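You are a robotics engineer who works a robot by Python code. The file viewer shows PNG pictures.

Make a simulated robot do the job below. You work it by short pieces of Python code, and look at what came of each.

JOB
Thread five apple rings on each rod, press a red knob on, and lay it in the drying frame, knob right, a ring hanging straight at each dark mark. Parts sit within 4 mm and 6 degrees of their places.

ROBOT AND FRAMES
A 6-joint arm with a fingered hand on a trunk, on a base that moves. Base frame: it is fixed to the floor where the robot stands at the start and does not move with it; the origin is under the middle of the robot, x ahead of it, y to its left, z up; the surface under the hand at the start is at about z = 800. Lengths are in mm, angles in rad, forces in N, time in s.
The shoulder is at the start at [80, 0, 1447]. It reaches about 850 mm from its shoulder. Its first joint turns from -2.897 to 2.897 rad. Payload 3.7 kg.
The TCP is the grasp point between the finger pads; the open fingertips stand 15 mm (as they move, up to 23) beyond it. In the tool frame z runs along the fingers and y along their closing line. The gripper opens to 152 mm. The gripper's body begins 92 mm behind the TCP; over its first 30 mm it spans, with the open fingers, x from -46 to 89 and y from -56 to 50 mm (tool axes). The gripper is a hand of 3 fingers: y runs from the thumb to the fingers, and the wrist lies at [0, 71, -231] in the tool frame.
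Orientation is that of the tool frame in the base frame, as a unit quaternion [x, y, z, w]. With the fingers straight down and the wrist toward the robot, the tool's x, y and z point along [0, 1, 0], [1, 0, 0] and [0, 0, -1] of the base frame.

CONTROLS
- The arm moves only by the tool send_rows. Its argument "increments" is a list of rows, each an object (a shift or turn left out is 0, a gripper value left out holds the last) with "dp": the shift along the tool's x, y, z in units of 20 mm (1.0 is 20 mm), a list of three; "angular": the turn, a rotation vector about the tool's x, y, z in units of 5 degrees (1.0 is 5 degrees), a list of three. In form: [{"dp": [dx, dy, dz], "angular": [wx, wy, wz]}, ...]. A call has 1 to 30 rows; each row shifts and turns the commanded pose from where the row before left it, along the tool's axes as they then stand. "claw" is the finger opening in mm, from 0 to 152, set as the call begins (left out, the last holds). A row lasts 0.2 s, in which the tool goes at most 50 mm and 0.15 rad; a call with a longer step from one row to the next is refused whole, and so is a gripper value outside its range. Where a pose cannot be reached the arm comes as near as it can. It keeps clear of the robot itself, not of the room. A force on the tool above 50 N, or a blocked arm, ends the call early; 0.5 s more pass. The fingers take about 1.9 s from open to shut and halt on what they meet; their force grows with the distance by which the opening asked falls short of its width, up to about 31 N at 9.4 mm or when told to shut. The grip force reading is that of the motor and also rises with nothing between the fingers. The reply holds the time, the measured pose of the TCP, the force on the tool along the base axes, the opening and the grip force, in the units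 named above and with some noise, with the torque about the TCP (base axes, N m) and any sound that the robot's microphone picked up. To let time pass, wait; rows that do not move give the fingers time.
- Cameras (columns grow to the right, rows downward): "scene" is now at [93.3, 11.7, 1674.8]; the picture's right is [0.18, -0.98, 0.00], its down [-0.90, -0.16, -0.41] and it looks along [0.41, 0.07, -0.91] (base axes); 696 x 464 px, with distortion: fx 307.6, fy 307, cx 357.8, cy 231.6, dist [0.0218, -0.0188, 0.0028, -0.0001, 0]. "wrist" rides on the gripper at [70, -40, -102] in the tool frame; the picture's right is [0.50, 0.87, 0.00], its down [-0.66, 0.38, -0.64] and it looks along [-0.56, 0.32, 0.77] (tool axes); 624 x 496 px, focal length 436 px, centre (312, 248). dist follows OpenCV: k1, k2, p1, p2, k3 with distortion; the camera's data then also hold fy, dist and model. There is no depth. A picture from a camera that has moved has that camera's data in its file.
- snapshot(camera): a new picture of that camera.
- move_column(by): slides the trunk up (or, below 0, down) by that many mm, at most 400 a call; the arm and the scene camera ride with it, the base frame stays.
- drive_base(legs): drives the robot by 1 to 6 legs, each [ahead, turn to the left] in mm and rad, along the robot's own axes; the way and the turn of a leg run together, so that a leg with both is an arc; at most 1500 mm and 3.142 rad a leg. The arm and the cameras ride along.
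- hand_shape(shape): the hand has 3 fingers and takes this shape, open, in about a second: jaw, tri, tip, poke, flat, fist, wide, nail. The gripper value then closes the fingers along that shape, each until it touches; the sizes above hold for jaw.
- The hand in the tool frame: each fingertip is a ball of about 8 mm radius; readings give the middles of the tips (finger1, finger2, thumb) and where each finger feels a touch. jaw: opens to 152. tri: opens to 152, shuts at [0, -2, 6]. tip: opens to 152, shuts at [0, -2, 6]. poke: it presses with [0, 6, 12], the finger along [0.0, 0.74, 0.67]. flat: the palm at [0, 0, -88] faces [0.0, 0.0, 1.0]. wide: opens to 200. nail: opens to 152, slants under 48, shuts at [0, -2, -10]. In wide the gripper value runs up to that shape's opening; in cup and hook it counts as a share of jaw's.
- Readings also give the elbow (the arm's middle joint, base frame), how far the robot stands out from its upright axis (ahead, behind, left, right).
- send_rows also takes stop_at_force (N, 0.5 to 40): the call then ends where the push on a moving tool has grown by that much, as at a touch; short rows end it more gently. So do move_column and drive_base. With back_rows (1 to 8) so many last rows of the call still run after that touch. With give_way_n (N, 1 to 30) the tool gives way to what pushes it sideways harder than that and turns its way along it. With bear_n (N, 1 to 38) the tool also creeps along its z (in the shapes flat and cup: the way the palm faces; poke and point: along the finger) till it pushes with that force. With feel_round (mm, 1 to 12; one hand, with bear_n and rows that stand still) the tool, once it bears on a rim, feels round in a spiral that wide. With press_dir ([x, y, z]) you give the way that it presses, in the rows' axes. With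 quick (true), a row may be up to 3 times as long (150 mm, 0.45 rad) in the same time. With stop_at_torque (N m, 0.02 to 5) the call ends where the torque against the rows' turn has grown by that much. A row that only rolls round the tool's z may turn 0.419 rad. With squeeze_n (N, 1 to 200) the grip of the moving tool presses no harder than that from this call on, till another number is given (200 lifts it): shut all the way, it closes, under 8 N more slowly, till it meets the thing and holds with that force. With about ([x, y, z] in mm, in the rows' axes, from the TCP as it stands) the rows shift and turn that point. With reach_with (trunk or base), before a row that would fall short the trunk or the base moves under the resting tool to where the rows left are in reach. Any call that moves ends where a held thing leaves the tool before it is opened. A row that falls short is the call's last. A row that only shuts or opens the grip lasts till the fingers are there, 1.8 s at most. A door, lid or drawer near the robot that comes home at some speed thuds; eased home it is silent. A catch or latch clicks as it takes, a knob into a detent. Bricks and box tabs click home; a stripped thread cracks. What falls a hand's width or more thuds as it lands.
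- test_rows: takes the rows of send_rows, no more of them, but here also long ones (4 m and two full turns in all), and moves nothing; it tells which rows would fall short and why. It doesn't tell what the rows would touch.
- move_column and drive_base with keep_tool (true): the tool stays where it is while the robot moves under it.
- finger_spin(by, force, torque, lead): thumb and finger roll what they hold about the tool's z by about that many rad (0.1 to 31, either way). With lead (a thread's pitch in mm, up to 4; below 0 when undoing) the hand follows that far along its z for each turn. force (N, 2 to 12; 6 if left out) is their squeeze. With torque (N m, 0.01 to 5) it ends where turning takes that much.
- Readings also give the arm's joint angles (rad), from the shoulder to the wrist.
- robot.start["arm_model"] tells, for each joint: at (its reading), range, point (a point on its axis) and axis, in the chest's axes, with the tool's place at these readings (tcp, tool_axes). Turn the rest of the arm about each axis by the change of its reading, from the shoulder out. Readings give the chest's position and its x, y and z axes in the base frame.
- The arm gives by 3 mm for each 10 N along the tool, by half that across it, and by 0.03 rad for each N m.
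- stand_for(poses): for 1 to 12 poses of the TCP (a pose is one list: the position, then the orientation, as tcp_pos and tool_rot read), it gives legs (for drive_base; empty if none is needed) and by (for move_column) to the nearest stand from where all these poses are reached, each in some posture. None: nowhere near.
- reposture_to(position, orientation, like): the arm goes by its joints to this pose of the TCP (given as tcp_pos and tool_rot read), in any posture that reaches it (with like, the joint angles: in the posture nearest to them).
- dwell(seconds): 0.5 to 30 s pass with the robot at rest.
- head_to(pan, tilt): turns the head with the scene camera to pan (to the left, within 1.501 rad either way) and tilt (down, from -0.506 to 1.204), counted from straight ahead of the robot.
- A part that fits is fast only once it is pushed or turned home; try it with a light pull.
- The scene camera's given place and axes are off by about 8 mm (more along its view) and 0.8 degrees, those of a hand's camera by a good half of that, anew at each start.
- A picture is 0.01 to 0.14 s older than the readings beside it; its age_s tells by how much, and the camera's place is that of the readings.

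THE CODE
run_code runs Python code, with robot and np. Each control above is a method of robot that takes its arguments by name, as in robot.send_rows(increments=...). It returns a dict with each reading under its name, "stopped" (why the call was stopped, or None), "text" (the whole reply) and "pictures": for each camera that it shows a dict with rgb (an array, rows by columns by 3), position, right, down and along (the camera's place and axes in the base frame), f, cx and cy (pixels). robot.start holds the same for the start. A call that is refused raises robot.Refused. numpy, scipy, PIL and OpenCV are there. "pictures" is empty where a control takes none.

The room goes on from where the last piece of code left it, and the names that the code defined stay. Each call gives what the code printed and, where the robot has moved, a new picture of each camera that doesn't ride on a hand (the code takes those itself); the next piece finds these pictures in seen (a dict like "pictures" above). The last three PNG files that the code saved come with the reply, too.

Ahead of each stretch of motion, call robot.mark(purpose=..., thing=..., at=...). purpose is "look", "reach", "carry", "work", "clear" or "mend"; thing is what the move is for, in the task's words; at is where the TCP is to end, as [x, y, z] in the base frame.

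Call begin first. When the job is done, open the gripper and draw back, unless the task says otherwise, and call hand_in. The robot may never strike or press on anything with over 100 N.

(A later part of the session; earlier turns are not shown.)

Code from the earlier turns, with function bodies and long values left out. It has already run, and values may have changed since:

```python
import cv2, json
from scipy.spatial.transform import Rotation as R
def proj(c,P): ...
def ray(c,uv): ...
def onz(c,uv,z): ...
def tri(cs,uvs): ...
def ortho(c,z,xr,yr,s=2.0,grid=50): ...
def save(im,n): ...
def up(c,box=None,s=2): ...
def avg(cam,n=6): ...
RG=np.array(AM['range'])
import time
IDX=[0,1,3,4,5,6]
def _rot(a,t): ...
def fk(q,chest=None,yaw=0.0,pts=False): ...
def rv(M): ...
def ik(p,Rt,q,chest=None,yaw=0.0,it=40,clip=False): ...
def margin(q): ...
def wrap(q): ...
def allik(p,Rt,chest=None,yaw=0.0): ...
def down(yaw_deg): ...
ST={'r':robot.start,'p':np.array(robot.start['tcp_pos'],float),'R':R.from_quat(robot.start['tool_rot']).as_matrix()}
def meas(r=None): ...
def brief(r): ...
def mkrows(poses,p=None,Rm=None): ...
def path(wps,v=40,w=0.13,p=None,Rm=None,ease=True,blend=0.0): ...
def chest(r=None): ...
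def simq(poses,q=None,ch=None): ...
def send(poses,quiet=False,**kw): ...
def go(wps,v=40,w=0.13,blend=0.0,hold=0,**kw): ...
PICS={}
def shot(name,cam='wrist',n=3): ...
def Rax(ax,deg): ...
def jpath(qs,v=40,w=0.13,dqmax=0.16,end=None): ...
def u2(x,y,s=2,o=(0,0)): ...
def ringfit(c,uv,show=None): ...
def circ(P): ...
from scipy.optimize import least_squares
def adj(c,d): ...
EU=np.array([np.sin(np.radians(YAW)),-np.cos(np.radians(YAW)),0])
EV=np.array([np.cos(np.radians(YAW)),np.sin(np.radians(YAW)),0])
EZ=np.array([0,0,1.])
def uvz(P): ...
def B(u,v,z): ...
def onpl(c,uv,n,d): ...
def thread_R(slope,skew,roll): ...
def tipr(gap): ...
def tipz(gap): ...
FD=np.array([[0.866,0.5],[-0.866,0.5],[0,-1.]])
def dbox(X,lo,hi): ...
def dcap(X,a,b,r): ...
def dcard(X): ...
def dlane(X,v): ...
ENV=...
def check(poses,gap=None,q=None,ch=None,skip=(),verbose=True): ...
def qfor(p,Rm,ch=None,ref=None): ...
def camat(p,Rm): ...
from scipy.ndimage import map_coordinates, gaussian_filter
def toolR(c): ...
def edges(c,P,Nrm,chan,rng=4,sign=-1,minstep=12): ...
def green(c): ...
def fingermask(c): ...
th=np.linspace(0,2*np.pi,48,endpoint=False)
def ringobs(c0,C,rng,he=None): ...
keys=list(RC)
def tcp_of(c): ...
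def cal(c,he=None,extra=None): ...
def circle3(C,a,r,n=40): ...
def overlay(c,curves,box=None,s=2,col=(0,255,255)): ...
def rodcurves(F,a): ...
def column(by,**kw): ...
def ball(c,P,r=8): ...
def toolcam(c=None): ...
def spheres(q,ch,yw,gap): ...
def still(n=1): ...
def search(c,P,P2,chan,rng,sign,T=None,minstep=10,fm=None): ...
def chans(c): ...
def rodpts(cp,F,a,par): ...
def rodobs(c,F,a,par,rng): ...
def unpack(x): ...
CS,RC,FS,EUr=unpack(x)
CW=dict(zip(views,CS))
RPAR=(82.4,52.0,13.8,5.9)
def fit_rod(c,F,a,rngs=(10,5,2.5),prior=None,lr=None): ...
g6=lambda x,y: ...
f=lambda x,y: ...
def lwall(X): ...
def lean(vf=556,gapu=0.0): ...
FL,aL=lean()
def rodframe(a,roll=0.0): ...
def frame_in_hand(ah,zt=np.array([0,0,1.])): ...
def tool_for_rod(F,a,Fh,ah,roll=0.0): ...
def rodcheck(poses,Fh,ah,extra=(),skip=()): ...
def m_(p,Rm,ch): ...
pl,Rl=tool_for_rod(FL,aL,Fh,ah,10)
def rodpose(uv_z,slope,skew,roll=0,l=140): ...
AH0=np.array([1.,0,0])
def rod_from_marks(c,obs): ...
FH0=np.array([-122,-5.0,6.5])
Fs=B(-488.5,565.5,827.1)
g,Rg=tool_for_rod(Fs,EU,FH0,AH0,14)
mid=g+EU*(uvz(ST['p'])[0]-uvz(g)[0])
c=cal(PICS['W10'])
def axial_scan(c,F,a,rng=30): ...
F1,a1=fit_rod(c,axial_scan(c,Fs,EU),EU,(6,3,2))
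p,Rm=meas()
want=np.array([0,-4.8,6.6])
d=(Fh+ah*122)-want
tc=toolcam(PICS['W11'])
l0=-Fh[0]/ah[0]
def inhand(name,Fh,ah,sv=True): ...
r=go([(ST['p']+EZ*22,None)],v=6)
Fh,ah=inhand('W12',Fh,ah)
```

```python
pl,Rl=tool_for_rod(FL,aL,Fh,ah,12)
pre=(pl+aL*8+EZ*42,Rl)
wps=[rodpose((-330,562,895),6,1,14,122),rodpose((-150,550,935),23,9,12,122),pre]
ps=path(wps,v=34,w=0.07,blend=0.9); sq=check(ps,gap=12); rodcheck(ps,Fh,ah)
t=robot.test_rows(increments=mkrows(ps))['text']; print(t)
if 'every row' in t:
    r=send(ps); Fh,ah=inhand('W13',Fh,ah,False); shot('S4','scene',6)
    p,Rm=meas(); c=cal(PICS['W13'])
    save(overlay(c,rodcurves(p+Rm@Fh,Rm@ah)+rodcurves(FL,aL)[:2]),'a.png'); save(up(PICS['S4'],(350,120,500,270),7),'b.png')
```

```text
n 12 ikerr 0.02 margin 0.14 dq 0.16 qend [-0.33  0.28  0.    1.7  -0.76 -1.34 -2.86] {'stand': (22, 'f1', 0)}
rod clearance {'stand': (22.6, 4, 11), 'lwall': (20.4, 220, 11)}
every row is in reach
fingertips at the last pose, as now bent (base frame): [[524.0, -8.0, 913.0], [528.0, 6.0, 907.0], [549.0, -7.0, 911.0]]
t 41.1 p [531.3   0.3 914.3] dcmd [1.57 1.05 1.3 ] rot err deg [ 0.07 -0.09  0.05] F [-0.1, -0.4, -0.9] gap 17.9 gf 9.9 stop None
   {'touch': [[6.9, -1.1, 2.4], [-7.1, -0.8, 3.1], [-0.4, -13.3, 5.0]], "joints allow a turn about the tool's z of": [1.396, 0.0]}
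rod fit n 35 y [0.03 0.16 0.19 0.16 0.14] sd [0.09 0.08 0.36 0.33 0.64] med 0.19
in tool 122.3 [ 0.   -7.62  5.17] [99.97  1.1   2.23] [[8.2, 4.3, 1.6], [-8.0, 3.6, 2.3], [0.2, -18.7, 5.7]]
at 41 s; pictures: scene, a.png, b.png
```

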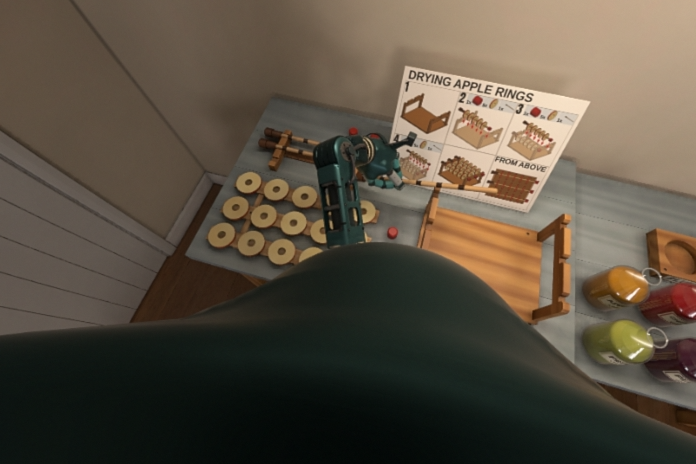

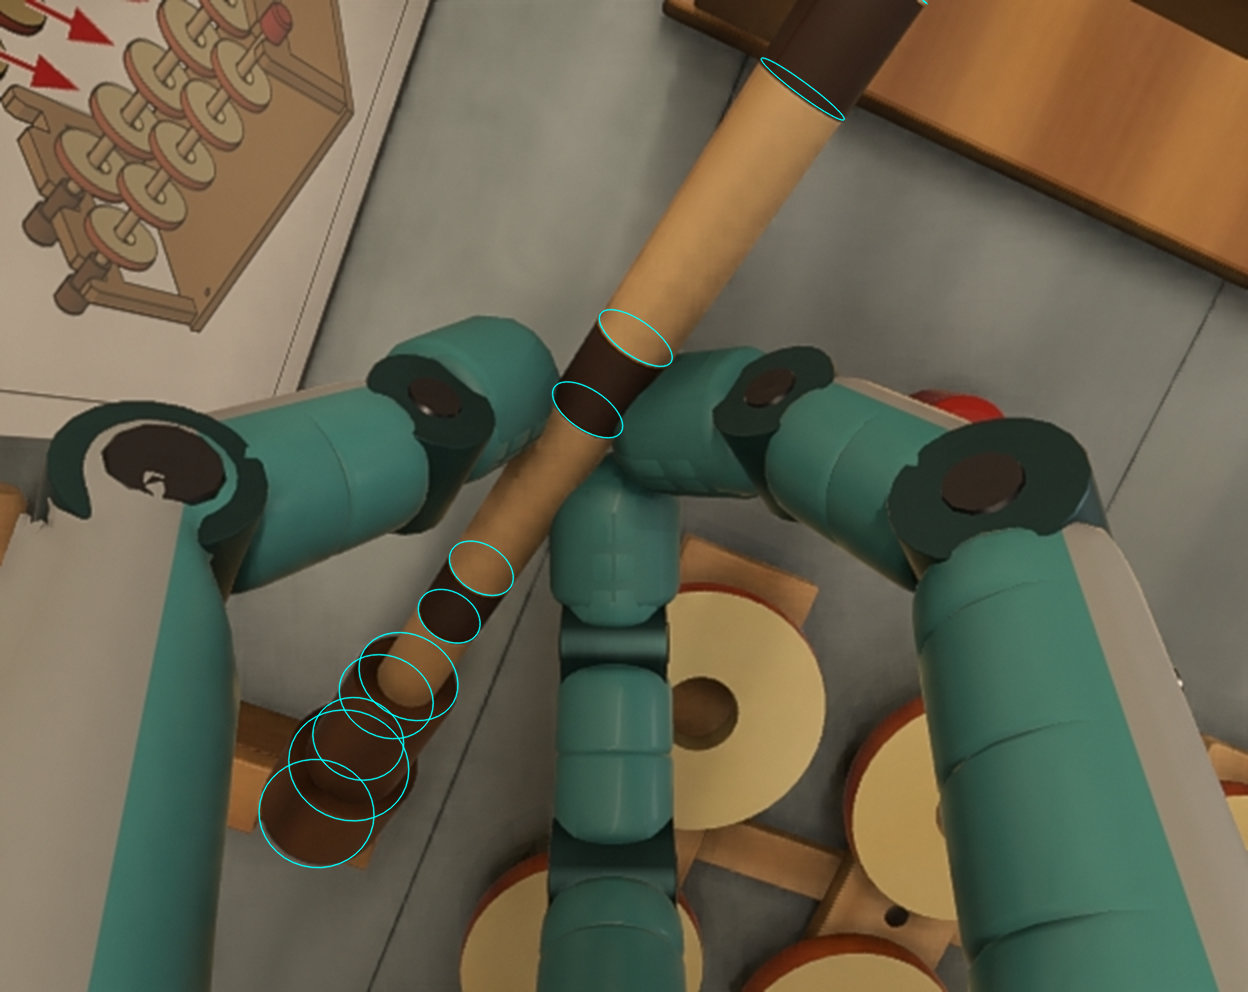

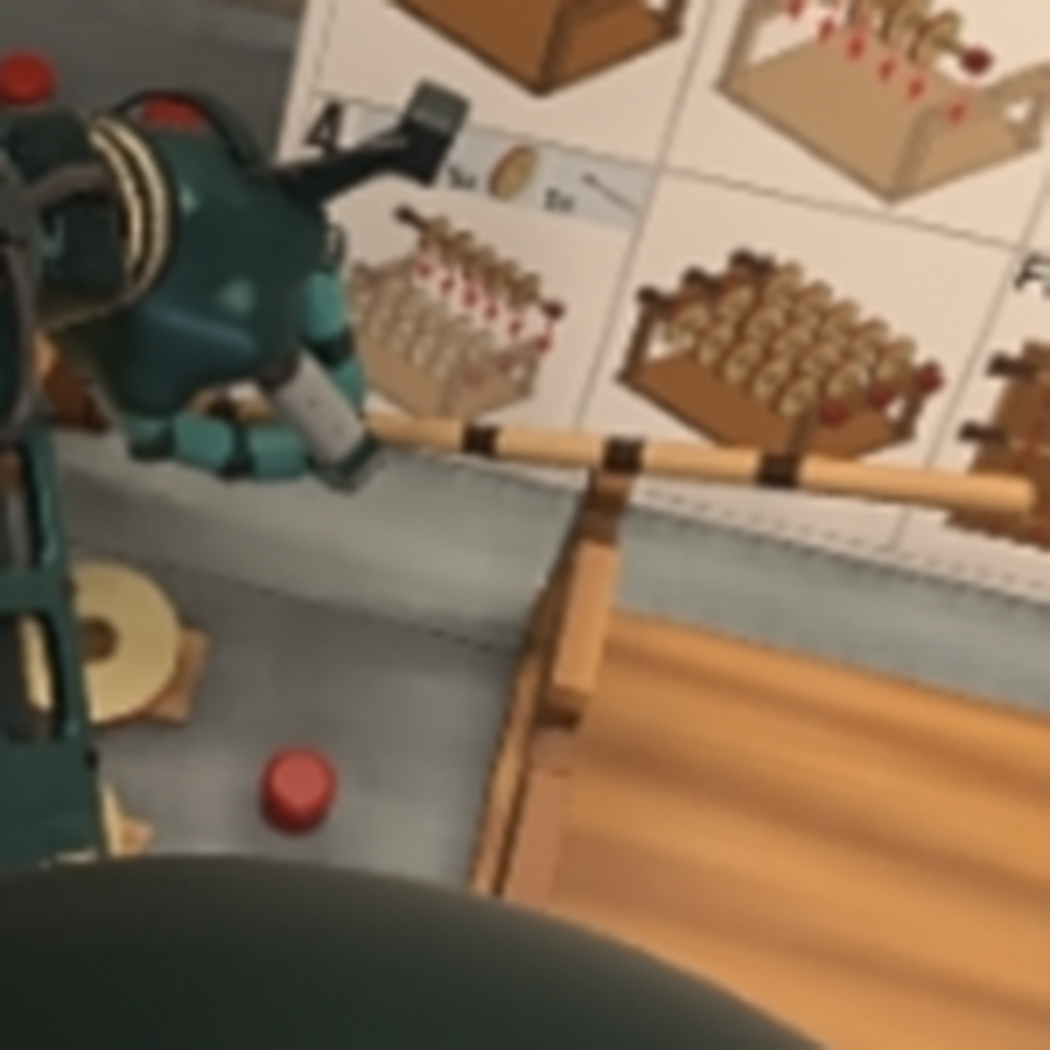

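```python
c7=cal(PICS['W7'])
for nm,a,b,c_ in [('post far',u2(366,700),u2(360,838),u2(657,53)),('post near',u2(310,678),u2(314,858),u2(751,91))]:
    p,e=tri([CW['W0'],CW['W2'],c7],[a,b,c_]); print(nm,uvz(p),e)
print(uvz(onz(c7,[u2(657,53),u2(751,91)],806)),uvz(onz(c7,[u2(628,55),u2(1247,332)],800)))
print(uvz(meas()[0]),uvz(ST['p']))
```

```text
post far [ 47.88 541.01 810.19] [array([0.9, 0.6]), array([-0.4, -0.4]), array([ 1.4, -0.4])]
post near [ 48.59 517.31 809.22] [array([1.2, 0.4]), array([-1. ,  0.3]), array([ 0.1, -0.3])]
[[ 48.63 541.54 806.  ]
 [ 49.33 516.96 806.  ]] [[ 47.1  547.98 800.  ]
 [ 45.65 362.32 800.  ]]
[-53.07 528.64 914.3 ] [-51.87 527.18 913.  ]
at 41 s; pictures: none, as the robot has not moved
```

```python
UL=50.0; LANE=[333.5,423.3,513.3]; ZN=912.5; ZT=800.3
FL,aL=lean(556,1.0); print(uvz(FL),uvz(aL))
pl,Rl=tool_for_rod(FL,aL,Fh,ah,12); pl=pl-np.array([1.3,0.8,0.6])
r=go([(pl+aL*5+EZ*12,Rl),(pl+EZ*0.5,Rl)],v=7,w=0.03,hold=2)
Fh,ah=inhand('W14',Fh,ah,False); p,Rm=meas(); print('foot',uvz(p+Rm@Fh),uvz(Rm@ah)); c=cal(PICS['W14'])
save(overlay(c,rodcurves(p+Rm@Fh,Rm@ah)),'a.png'); shot('S5','scene',6); save(up(PICS['S5'],(350,120,500,270),7),'b.png')
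```

```text
[-163.33  556.    811.96] [ 0.88 -0.17  0.44]
t 43.2 p [529.8   5.7 868.6] dcmd [ 0.79  0.29 -0.49] rot err deg [ 0.26 -0.44 -0.05] F [0.3, -0.2, 0.6] gap 18.0 gf 9.8 stop None
   {'mean force': [-0.27, -0.54, 1.08], 'touch': [[7.1, -1.5, 2.3], [-6.9, -1.0, 3.4], [0.2, -13.0, 4.8]], "joints allow a turn about the tool's z of": [1.571, -0.175]}
rod fit n 35 y [ 0.07 -0.07  1.76 -0.41  4.59] sd [0.09 0.08 0.37 0.29 0.63] med 0.17
in tool 122.2 [ 0.   -7.72  4.99] [100.     0.84  -0.06] [[7.7, 4.0, 2.1], [-7.5, 3.6, 2.0], [0.2, -18.7, 5.7]]
foot [-161.77  556.16  809.84] [ 0.87 -0.17  0.46]
at 43 s; pictures: scene, a.png, b.png
```

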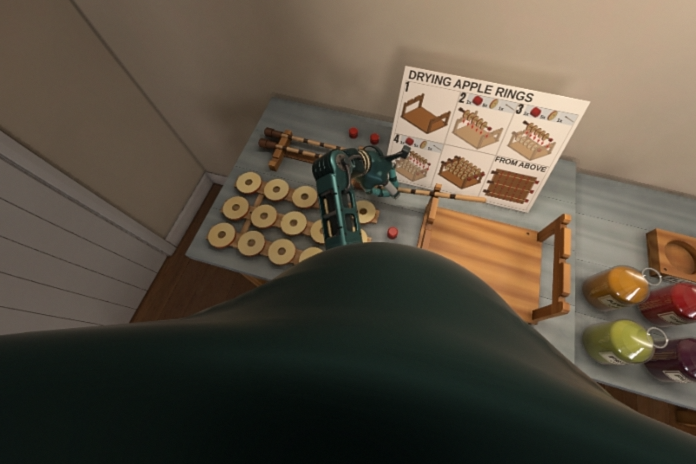

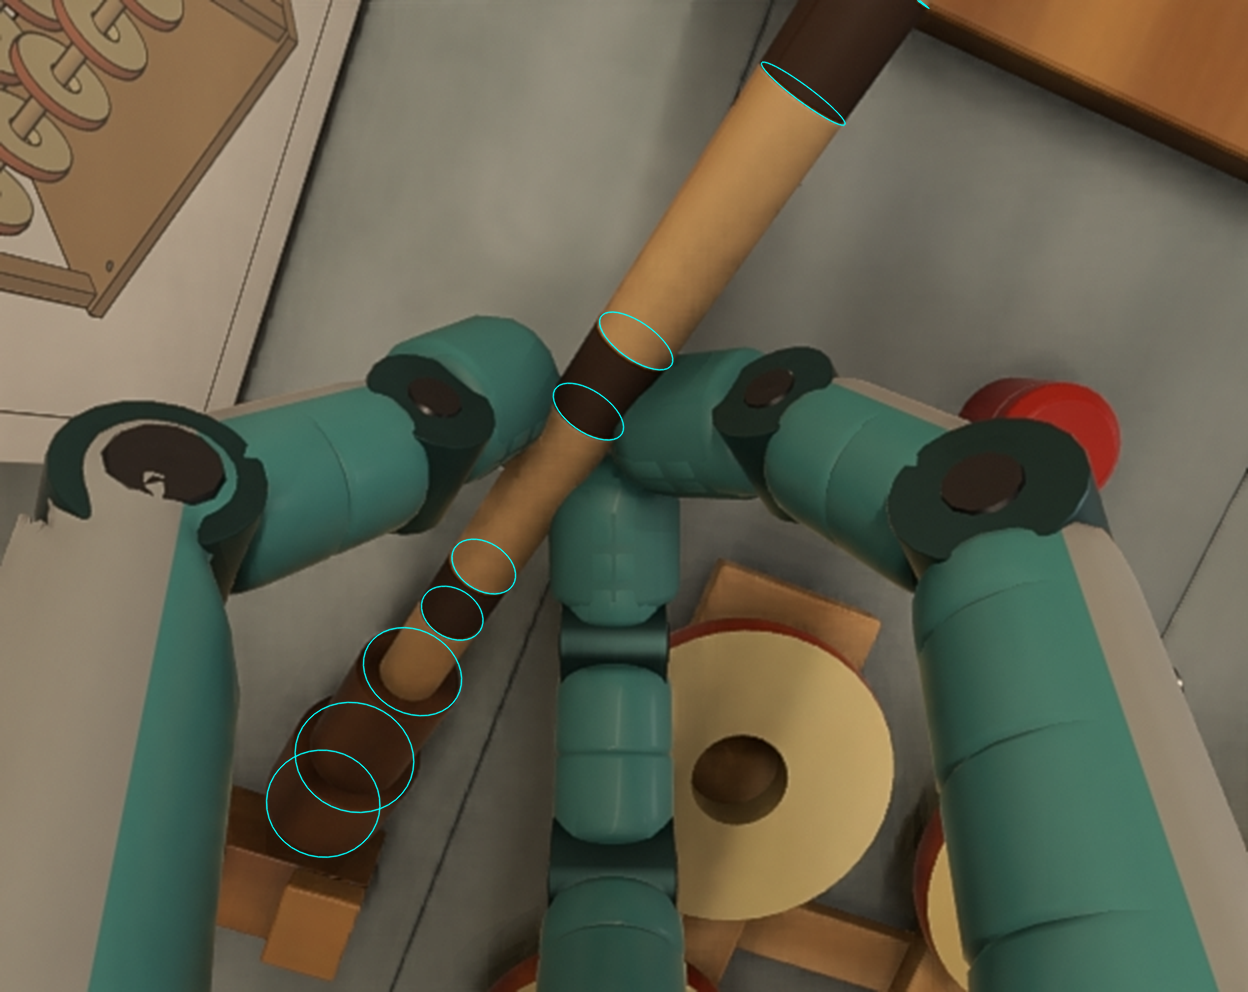

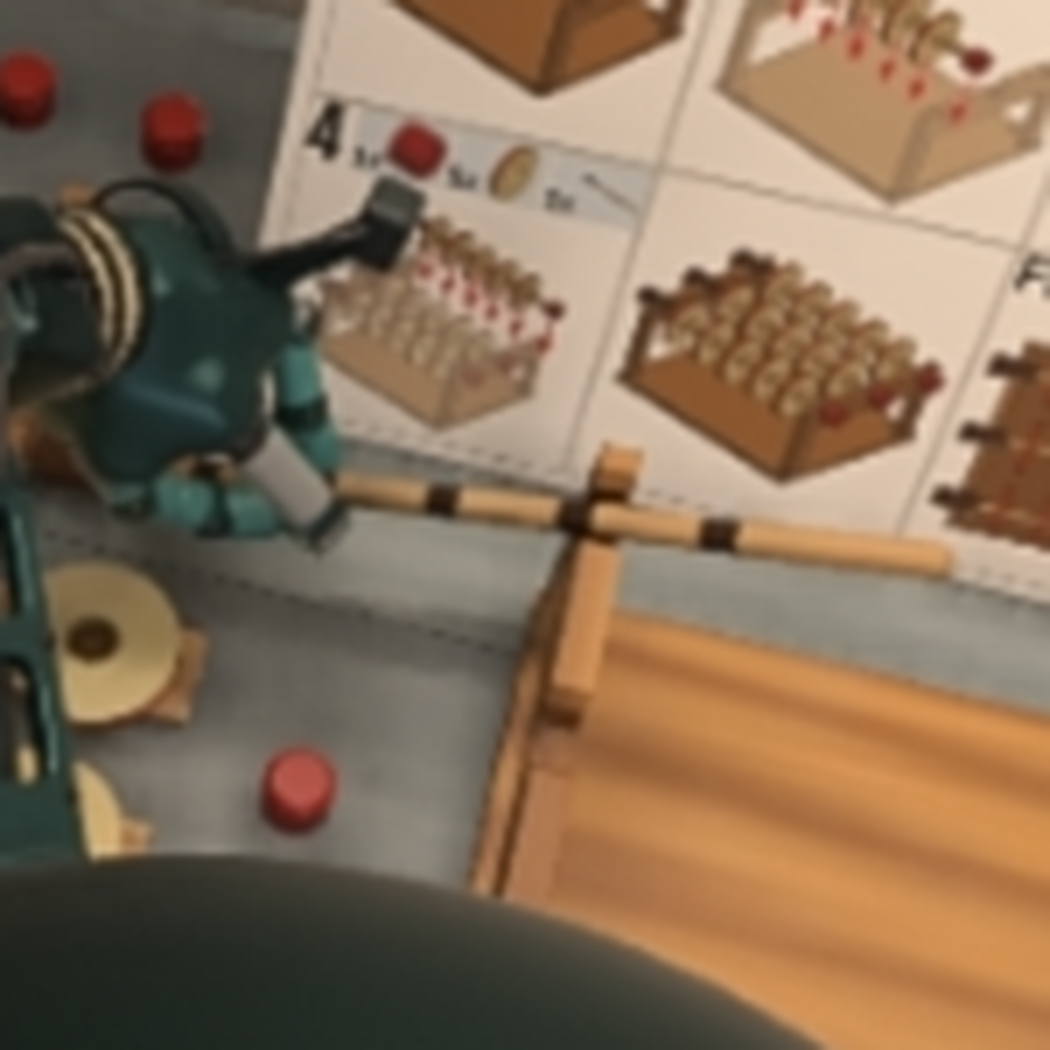

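```python
robot.mark(purpose='clear',thing='first rod',at=[float(x) for x in (ST['p']-ST['R'][:,2]*50).round()])
send(still(2),claw=44,quiet=True)
def ringpose(k,psi=174.3,off=None,zc=817.3):
    off=-6*EV if off is None else off
    return np.r_[(RC[k]+off)[:2],zc+6.3],down(psi)
g,Rg=ringpose((0,3))
robot.mark(purpose='reach',thing='apple ring',at=[float(x) for x in g.round()])
send(path([(ST['p']-ST['R'][:,2]*30,None)],v=16),quiet=True)
shot('W15',n=2); c=cal(PICS['W15']); F1,a1=fit_rod(c,FL,aL); print(uvz(F1),uvz(a1),uvz(F1+a1*366.5))
save(overlay(c,rodcurves(F1,a1)),'a.png')
ps=path([(B(-150,490,905),R.from_matrix([ST['R'],Rg]).mean().as_matrix()),(g+EZ*40,Rg)],v=32,w=0.1,blend=0.7); check(ps,gap=88)
send(ps,claw=88); shot('W16',n=2); c=cal(PICS['W16']); p,Rm=meas()
save(overlay(c,[circle3(RC[k],EZ,35) for k in keys]+[circle3(RC[k]-EZ*10,EZ,35) for k in [(0,3)]]+rodcurves(F1,a1)),'b.png'); print(ST['r']['fingertips'])
```

```text
rod fit n 41 y [ 0.63  1.32 -1.99  0.74 -3.9 ] sd [0.1  0.09 0.51 0.29 0.86] med 0.23
[-162.14  555.07  810.74] [ 0.87 -0.17  0.46] [157.11 492.11 979.37]
n 7 ikerr 0.0 margin 0.24 dq 0.08 qend [-0.46  0.24  0.    1.73 -0.36 -1.37 -2.62] {'rack': (27, 'f0', 6), 'stand': (30, 'f2', 6)}
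t 47.3 p [483.9 158.5 864.1] dcmd [1.4  0.36 0.5 ] rot err deg [-0.25 -0.07 -0.21] F [-0.4, 0.2, 0.1] gap 88.2 gf 0.0 stop None
   {"joints allow a turn about the tool's z of": [1.222, -0.349]}
[[45.4, 25.3, 6.5], [-44.9, 25.4, 5.4], [-0.1, -52.3, 6.0]]
at 47 s; pictures: scene, a.png, b.png
```

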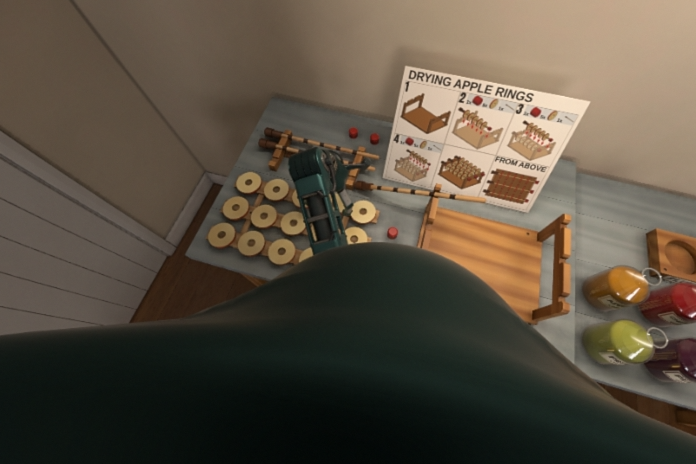

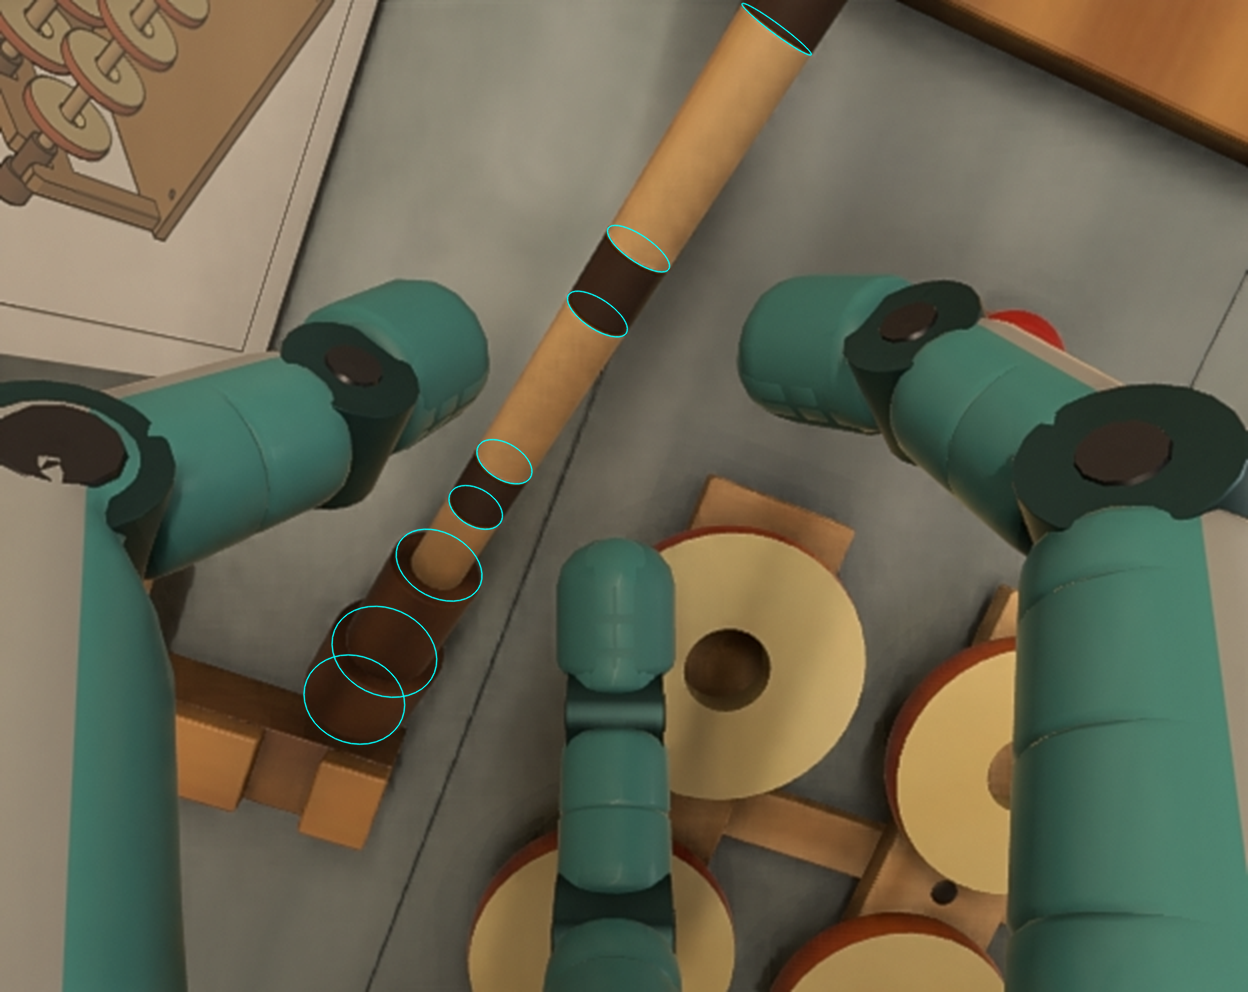

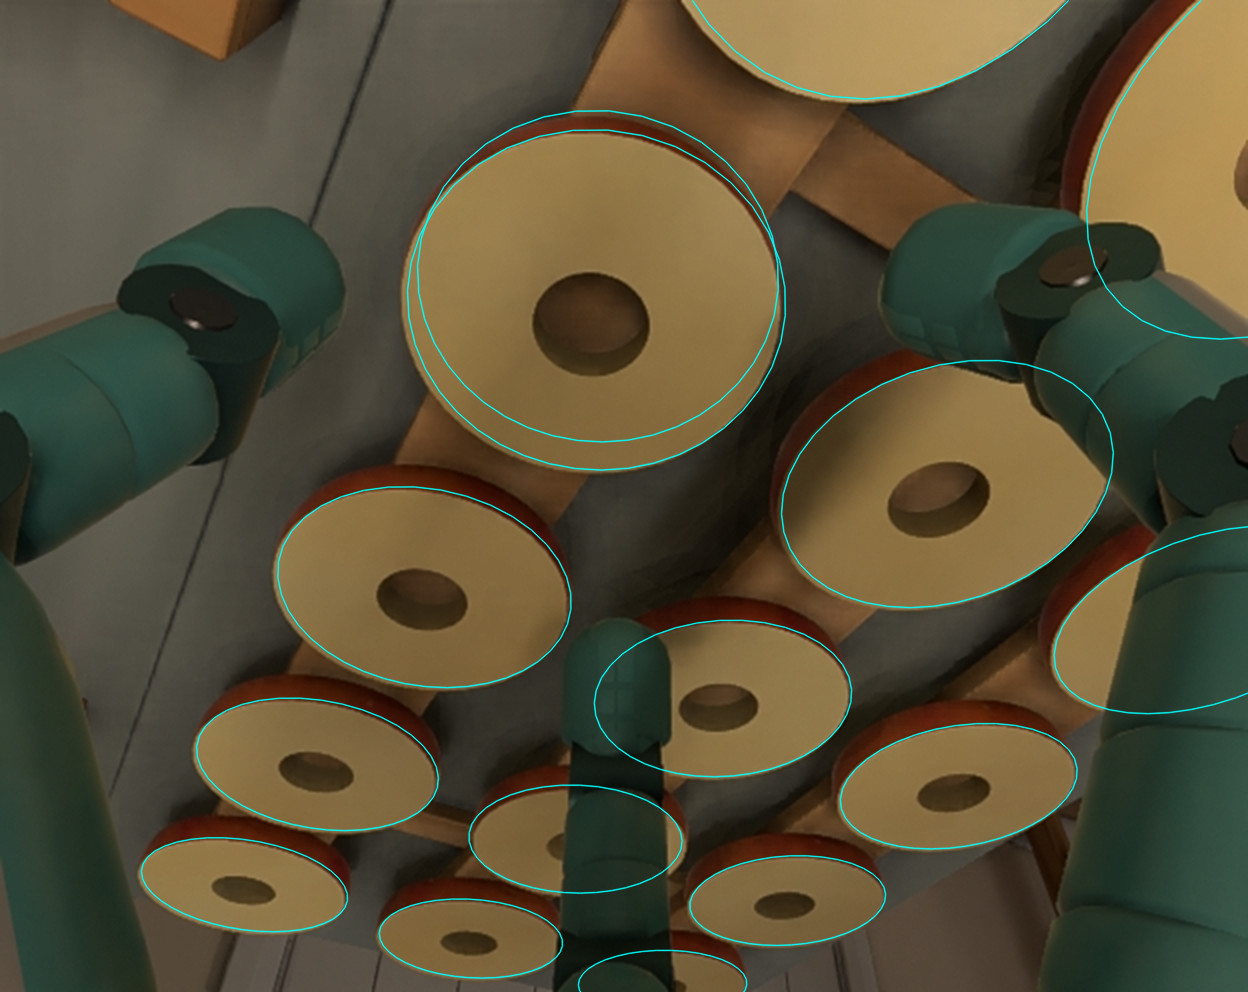

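```python
def basis(n):
    e1=np.cross(n,[0.31,0.87,0.38]); e1/=np.linalg.norm(e1); return e1,np.cross(n,e1)
def fit_ring(c,C,n,rngs=(10,5,2.5),tilt=True,RO=35.05,RI=10.85,quiet=False):
    """C: centre of the visible face, n: its normal"""
    ch=chans(c); e1,e2=basis(n); y=np.zeros(5)
    def un(y):
        nn=n+(y[3]*e1+y[4]*e2)/35; nn/=np.linalg.norm(nn); a=e1-nn*(e1@nn); a/=np.linalg.norm(a); b=np.cross(nn,a)
        return C+y[0]*e1+y[1]*e2+y[2]*n,nn,np.cos(th)[:,None]*a+np.sin(th)[:,None]*b,-np.sin(th)[:,None]*a+np.cos(th)[:,None]*b
    for rng in rngs:
        C_,nn,D,T=un(y); O=[]
        for rad,sg in ((RO,-1),(RI,1)):
            ob,nr,ok=search(c,C_+rad*D,C_+(rad+0.5)*D,ch['g'],rng,sg,T,8,ch['fm']); O.append((rad,ob,nr,ok))
        def fn(y):
            C_,nn,D,T=un(y); return np.concatenate([((proj(c,C_+rad*D[ok])-ob[ok])*nr[ok]).sum(1)/0.5 for rad,ob,nr,ok in O]+[y[:3]/8,y[3:]/(6 if tilt else 0.1)])
        s=least_squares(fn,y,loss='cauchy' if rng<7 else 'soft_l1',f_scale=1.5); y=s.x
    if not quiet: print('ring fit n',[int(o[3].sum()) for o in O],'y',y,'med',np.median(np.abs(s.fun)).round(2))
    return un(y)[:2]
tc=toolcam(PICS['W16']); p,Rm=meas()
Ct,nt=fit_ring(tc,Rm.T@(RC[(0,3)]-p),Rm.T@EZ,tilt=False); print(Ct,uvz(p+Rm@Ct),uvz(RC[(0,3)]))
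save(overlay(tc,[circle3(Ct-nt*t,nt,r) for t in (0,8,10) for r in (35.05,10.85)],(180,40,420,260),6),'a.png')
```

```text
ring fit n [48, 48] y [-0.9   0.89  0.27 -0.03 -0.  ] med 0.26
[-0.85 -5.11 41.91] [-206.43  470.94  822.19] [-205.28  470.41  821.92]
at 47 s; pictures: a.png
```

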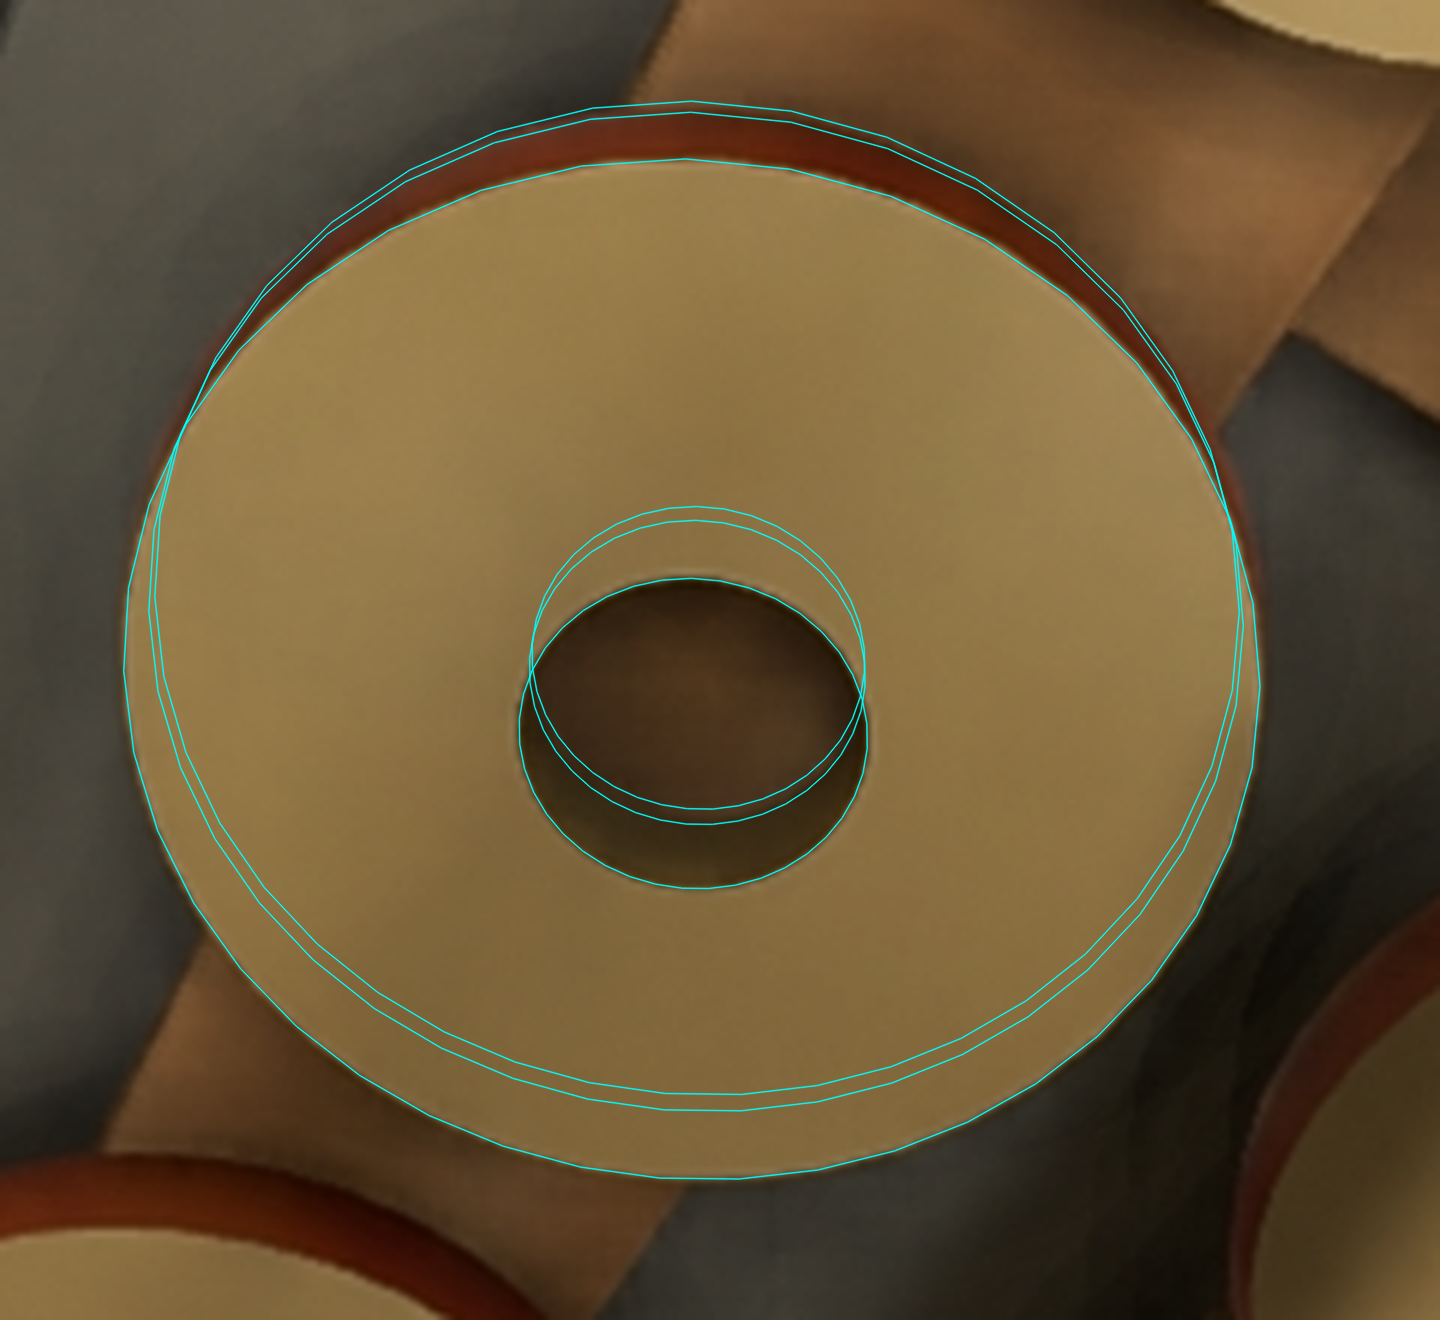

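```python
ST['p']=ST['p']+np.array([1.1,0.4,0.3])   # resync of the command with the readings
d=Ct-np.array([0,-6,1.6]); g=ST['p']+ST['R']@d
go([(g,None)],v=14)
r=send(still(4),claw=58,squeeze_n=6); print(r['fingertips'])
r=go([(ST['p']+EZ*25,None)],v=10,hold=0); print(r['fingertips'])
shot('W17',n=2); tc=toolcam(PICS['W17']); Ch,nh=fit_ring(tc,np.array([0,0,1.]),np.array([0,0,-1.])); print(Ch,nh*100)
save(overlay(tc,[circle3(Ch,nh,r_) for r_ in (35.05,10.85)]),'a.png')
```

```text
t 48.5 p [482.8 158.7 824.9] dcmd [ 0.01 -0.78  1.31] rot err deg [-0.17 -0.15 -0.21] F [0.7, 0.4, 0.3] gap 88.2 gf 0.2 stop None
   {"joints allow a turn about the tool's z of": [1.571, -0.349]}
t 49.9 p [482.7 158.6 824.7] dcmd [-0.09 -0.88  1.11] rot err deg [-0.17 -0.15 -0.21] F [0.3, 0.7, -0.3] gap 66.0 gf 5.7 stop None
   {'mean force': [0.06, -0.26, 0.19], 'touch': [[30.3, 17.9, 5.8], [-30.9, 17.1, 6.1], [0.0, -34.8, 6.0]], "joints allow a turn about the tool's z of": [1.571, -0.349]}
[[35.5, 20.7, 5.4], [-36.5, 21.1, 5.7], [0.0, -40.8, 6.7]]
t 51.0 p [482.6 159.1 849.3] dcmd [-0.19 -0.38  0.71] rot err deg [-0.17 -0.15 -0.21] F [1.0, 0.6, 0.4] gap 66.0 gf 6.0 stop None
   {'touch': [[30.2, 17.1, 6.0], [-31.6, 16.8, 5.3], [0.0, -35.1, 5.3]], "joints allow a turn about the tool's z of": [1.396, -0.349]}
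[[35.5, 20.7, 5.4], [-36.5, 21.1, 5.7], [0.0, -40.8, 6.7]]
ring fit n [28, 48] y [-0.11 -0.14 -0.89  0.23 -0.06] med 0.35
[-0.06  0.17  1.89] [   0.67   -0.07 -100.  ]
at 51 s; pictures: scene, a.png
```

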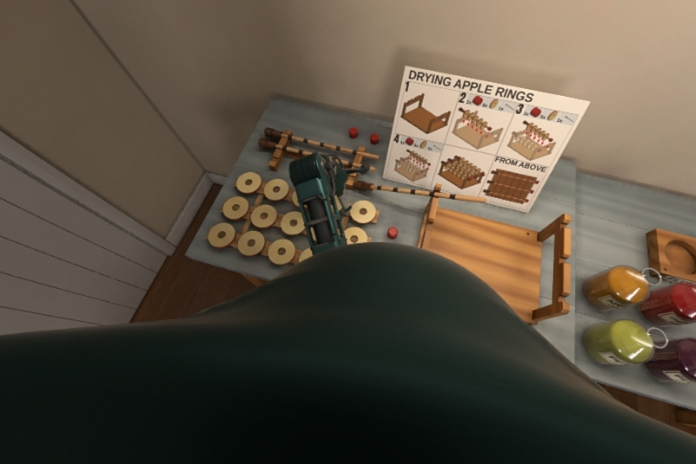

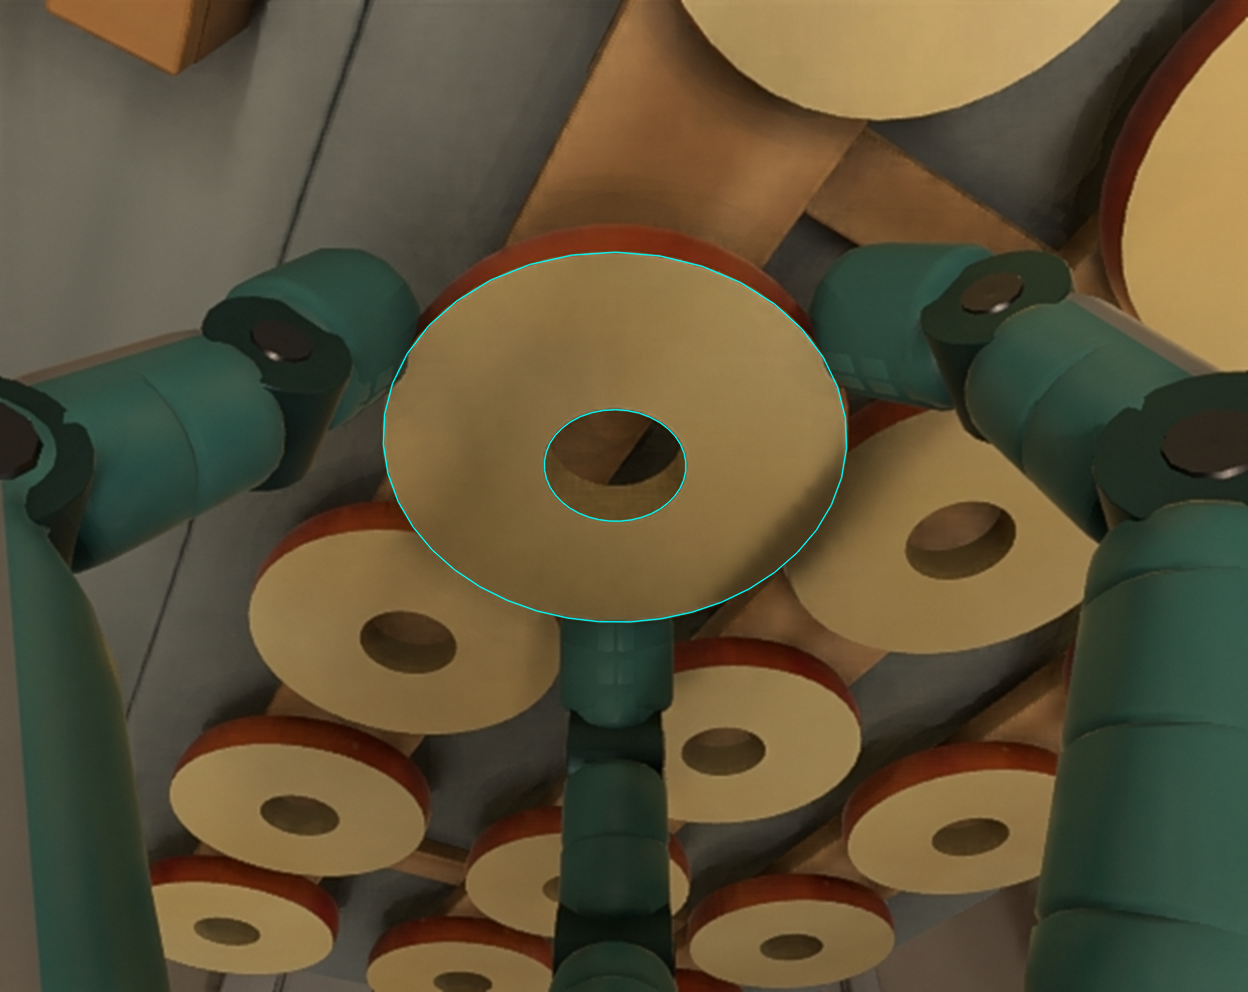

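```python
from scipy.optimize import minimize
from math import comb
LEAN=dict(F=F1.copy(),a=a1.copy(),rings=[])
def dlean(X):
    if LEAN['F'] is None: return np.full(len(X),999.)
    F,a=uvz(LEAN['F']),uvz(LEAN['a']); d=np.minimum(dcap(X,F+a*50,F+a*(362+LEAN.get('knob',0)),6),dcap(X,F+a*8,F+a*48,13))
    if LEAN.get('knob'): d=np.minimum(d,dcap(X,F+a*358,F+a*366,15))
    for l in LEAN['rings']:
        Y=X-(F+a*l-[0,0,4]); ax=np.abs(Y@a)-6; rad=np.linalg.norm(Y-np.outer(Y@a,a),axis=1)-36
        d=np.minimum(d,np.hypot(np.maximum(ax,0),np.maximum(rad,0))+np.minimum(np.maximum(ax,rad),0))
    return d
ENV['lean']=dlean
KNOBS=[B(-26.5,434,800),B(-157,731.5,800),B(-224,743,800)]
ENV['knobs']=lambda X:np.min([dcap(X,uvz(k)+[0,0,5],uvz(k)+[0,0,12],15) for k in KNOBS]+[np.full(len(X),999.)],0)
_HS={}
def handset(gap,held):
    key=(round(gap),held)
    if key not in _HS:
        r=tipr(gap); S=[]
        prof=np.array([[r,6.5,8.5],[r+13*(1-max(0,r-34)/70)+max(0,34-r)*0.15,-13,10.5],[60+(r-34)*0.4,-44,12],[46,-88,13]])
        for k,d in enumerate(FD):
            for j in range(3):
                for f in (0,0.33,0.66):
                    a=prof[j]+(prof[j+1]-prof[j])*f; S.append((f'f{k}',np.r_[d*a[0],a[1]],a[2]))
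        for z in (-100,-125):
            for a in np.arange(0,6.28,0.785): S.append(('body',np.array([36*np.cos(a),36*np.sin(a),z]),19))
        S.append(('cam',np.array([72,-40,-108.]),24))
        if held=='ring':
            for a in np.arange(0,6.28,0.393): S.append(('ring',np.array([29*np.cos(a),29*np.sin(a),6.5]),7))
        if held=='knob': S.append(('knob',np.array([0,0,8.]),17))
        _HS[key]=([s[0] for s in S],np.array([s[1] for s in S]),np.array([s[2] for s in S]))
    return _HS[key]
HELD=[None]
def spheres(q,ch,yw,gap):
    p,Rm,P,A=fk(q,ch,yw,True); nm,X,rr=handset(gap,HELD[0]); b=p+Rm@np.array([0,0,-141.])
    Wr=b+np.outer(np.linspace(0,1,4),P[5]-b); Fo=P[5]+np.outer(np.linspace(0,1,8),P[3]-P[5])
    return nm+['wrist']*4+['fore']*8,uvz(np.vstack([p+X@Rm.T,Wr,Fo])),np.r_[rr,[50]*4,[55]*7,65]
def bez(C,n):
    t=np.linspace(0,1,n)[:,None]; d=len(C)-1; return sum(comb(d,i)*t**i*(1-t)**(d-i)*C[i] for i in range(d+1))
def plan(pe,Re,dep,app,gap,clear=22,v=42,w=0.14,dqmax=0.17,start=None,q=None,ch=None,skip=()):
    """joint-space Bezier from the commanded pose to (pe,Re); dep/app: departure and approach handles (mm vectors)"""
    c,yw=chest(); c=c if ch is None else ch
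    p0,R0_=(ST['p'],ST['R']) if start is None else start
    qs=ik(p0,R0_,np.array(ST['r']['joint angles']) if q is None else q,c,yw)[0]
    qe=qfor(pe,Re,c); assert qe is not None and margin(qe)>0.02,('end pose',qe)
    q1=ik(p0+dep,R0_,qs,c,yw)[0]; q2=ik(pe+app,Re,qe,c,yw)[0]
    env=[f for k,f in ENV.items() if k not in skip]; N=22
    def clr(Q):
        S=[spheres(x,c,yw,gap) for x in Q]; X=np.vstack([s[1] for s in S]); rr=np.concatenate([s[2] for s in S])
        return np.min([(f(X)-rr).reshape(len(Q),-1).min(1) for f in env],0)
    d0,d1=clr([qs,qe]); t=np.linspace(0,1,N); need=np.minimum(clear,np.minimum(d0-1+t*90,d1-1+(1-t)*90))
    def curve(y,n):
        m=(q1+q2)/2; m=m.copy(); m[IDX]+=y; return bez([qs,q1,m,q2,qe],n)
    def cost(y):
        Q=curve(y,N); F=[fk(x,c,yw) for x in Q]
        T=sum(np.sqrt((np.linalg.norm(F[i+1][0]-F[i][0])/v)**2+(np.linalg.norm(rv(F[i][1].T@F[i+1][1]))/w)**2+0.3*(np.linalg.norm(Q[i+1]-Q[i])/dqmax)**2) for i in range(N-1))
        mg=np.minimum(Q-RG[:,0],RG[:,1]-Q)[:,IDX].min(1); mn=min(0.1,mg[0]-0.01,mg[-1]-0.01)
        return T+0.03*(np.maximum(need-clr(Q),0)**2).sum()+400*(np.maximum(mn-mg,0)**2).sum()
    def cart_init(dv):
        m=(q1+q2)/2; pm,Rm=fk(m,c,yw); return (ik(pm+dv,Rm,m,c,yw,it=10)[0]-m)[IDX]
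    y0=min([np.zeros(6)]+[cart_init(np.array(dv,float)) for dv in ([0,0,100],[0,0,200],[-100,0,100],[-150,0,0])],key=cost)
    s=minimize(cost,y0,method='BFGS',options=dict(maxiter=18,eps=2e-3)); fine=curve(s.x,80)
    F=[fk(x,c,yw) for x in fine]
    L=[max(np.linalg.norm(F[i+1][0]-F[i][0])/v,np.linalg.norm(rv(F[i][1].T@F[i+1][1]))/w,np.abs(fine[i+1]-fine[i]).max()/dqmax) for i in range(len(F)-1)]
    S=np.r_[0,np.cumsum(L)]; n=int(np.ceil(S[-1]+1.1)); st=np.ones(n)
    if n>=3: st[0]=0.5; st[-1]=0.4
    ss=np.cumsum(st)/st.sum()*S[-1]; Q=np.stack([np.interp(ss,S,fine[:,j]) for j in range(7)],1)
    ps=[fk(x,c,yw) for x in Q]; ps[-1]=(np.array(pe,float),Re); return ps
def runplan(ps,gap,skip=(),minclr=6,**kw):
    check(ps,gap=gap,skip=skip)
    c,yw=chest(); sq=simq(ps); worst=min(min((f(X)-rr).min() for k,f in ENV.items() if k not in skip) for X,rr in [spheres(s[:7],c,yw,gap)[1:] for s in sq])
    t=robot.test_rows(increments=mkrows(ps[:30]))['text']
    assert 'every row' in t,t
    assert worst>minclr,('clearance',worst)
    return send(ps,**kw)
def along_R(a,roll):
    return thread_R(np.degrees(np.arcsin(a[2])),np.degrees(np.arctan2(-(a@EV),a@EU)),roll)[0]
HELD[0]='ring'; Rt=along_R(LEAN['a'],48); pre=LEAN['F']+LEAN['a']*(366.5+30)
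t0=time.time(); ps=plan(pre,Rt,EZ*60,LEAN['a']*60,66); print(time.time()-t0); check(ps,gap=66)
print(np.array([np.r_[uvz(p),uvz(Rm[:,2])] for p,Rm in ps]))
```

```text
9.714342832565308
n 15 ikerr 0.03 margin 0.1 dq 0.16 qend [ 0.94  0.61  0.    1.3   0.75 -1.74 -2.57] {'rack': (28, 'f0', 0), 'stand': (35, 'f2', 0), 'lwall': (36, 'ring', 7), 'rwall': (32, 'cam', 14), 'lean': (23, 'cam', 7)}
[[-198.88  469.62  865.66   -0.03   -0.02   -1.  ]
 [-175.42  480.46  886.6    -0.12   -0.06   -0.99]
 [-147.94  490.39  905.46   -0.22   -0.09   -0.97]
 [-115.57  498.85  925.18   -0.32   -0.1    -0.94]
 [ -80.33  504.37  944.82   -0.41   -0.1    -0.91]
 [ -44.14  506.33  963.42   -0.5    -0.09   -0.86]
 [  -7.39  504.81  980.87   -0.57   -0.06   -0.82]
 [  29.65  499.99  997.11   -0.63   -0.03   -0.78]
 [  66.77  492.28 1012.04   -0.68   -0.     -0.73]
 [ 103.93  482.32 1025.39   -0.73    0.04   -0.69]
 [ 141.48  471.21 1036.59   -0.77    0.08   -0.63]
 [ 180.49  461.98 1042.81   -0.82    0.13   -0.56]
 [ 205.13  465.74 1032.94   -0.85    0.17   -0.49]
 [ 195.56  482.95 1002.83   -0.87    0.18   -0.46]
 [ 183.24  486.96  993.18   -0.87    0.17   -0.46]]
at 51 s; pictures: none, as the robot has not moved
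```

```python
robot.mark(purpose='carry',thing='apple ring',at=[float(x) for x in (LEAN['F']+LEAN['a']*285).round()])
r=runplan(ps,66); shot('W18',n=3); c=cal(PICS['W18']); tc=toolcam(PICS['W18'])
Ch,nh=fit_ring(tc,Ch,nh,(5,2.5)); print(Ch,nh*100)
def mask_ring(c,tc,Ch,nh):
    m=np.zeros((496,624),np.uint8); P=np.vstack([circle3(Ch,nh,37),circle3(Ch-nh*10,nh,37)])
    cv2.fillConvexPoly(m,cv2.convexHull(proj(tc,P).round().astype(np.int32)),1); c['ch']['fm']=c['ch']['fm']|(m>0)
chans(c); mask_ring(c,tc,Ch,nh)
F2,a2=fit_rod(c,LEAN['F'],LEAN['a'],(8,4,2)); print(uvz(F2),uvz(a2),uvz(F2+a2*366.5))
save(overlay(c,rodcurves(LEAN['F'],LEAN['a'])),'a.png')
```

```text
n 15 ikerr 0.03 margin 0.1 dq 0.16 qend [ 0.94  0.61  0.    1.3   0.75 -1.74 -2.57] {'rack': (28, 'f0', 0), 'stand': (35, 'f2', 0), 'lwall': (36, 'ring', 7), 'rwall': (32, 'cam', 14), 'lean': (23, 'cam', 7)}
t 54.5 p [ 466.7 -231.6  993.2] dcmd [ 0.35 -0.9   0.02] rot err deg [0.04 0.09 0.01] F [-0.8, -0.3, -1.1] gap 65.9 gf 6.2 stop None
   {'touch': [[30.1, 18.2, 6.4], [-30.6, 17.1, 5.6], [-0.1, -34.7, 5.9]], "joints allow a turn about the tool's z of": [0.698, -0.349]}
ring fit n [37, 46] y [ 0.06  0.24 -0.06 -0.04  0.12] med 0.36
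[-0.08 -0.09  1.95] [   0.45   -0.36 -100.  ]
rod fit n 23 y [-1.32 -1.78 -1.45  1.41  4.26] sd [4.02 0.54 0.95 1.24 1.33] med 0.3
[-165.03  559.03  814.92] [ 0.88 -0.18  0.44] [157.06 492.57 976.67]
at 54 s; pictures: scene, a.png
```

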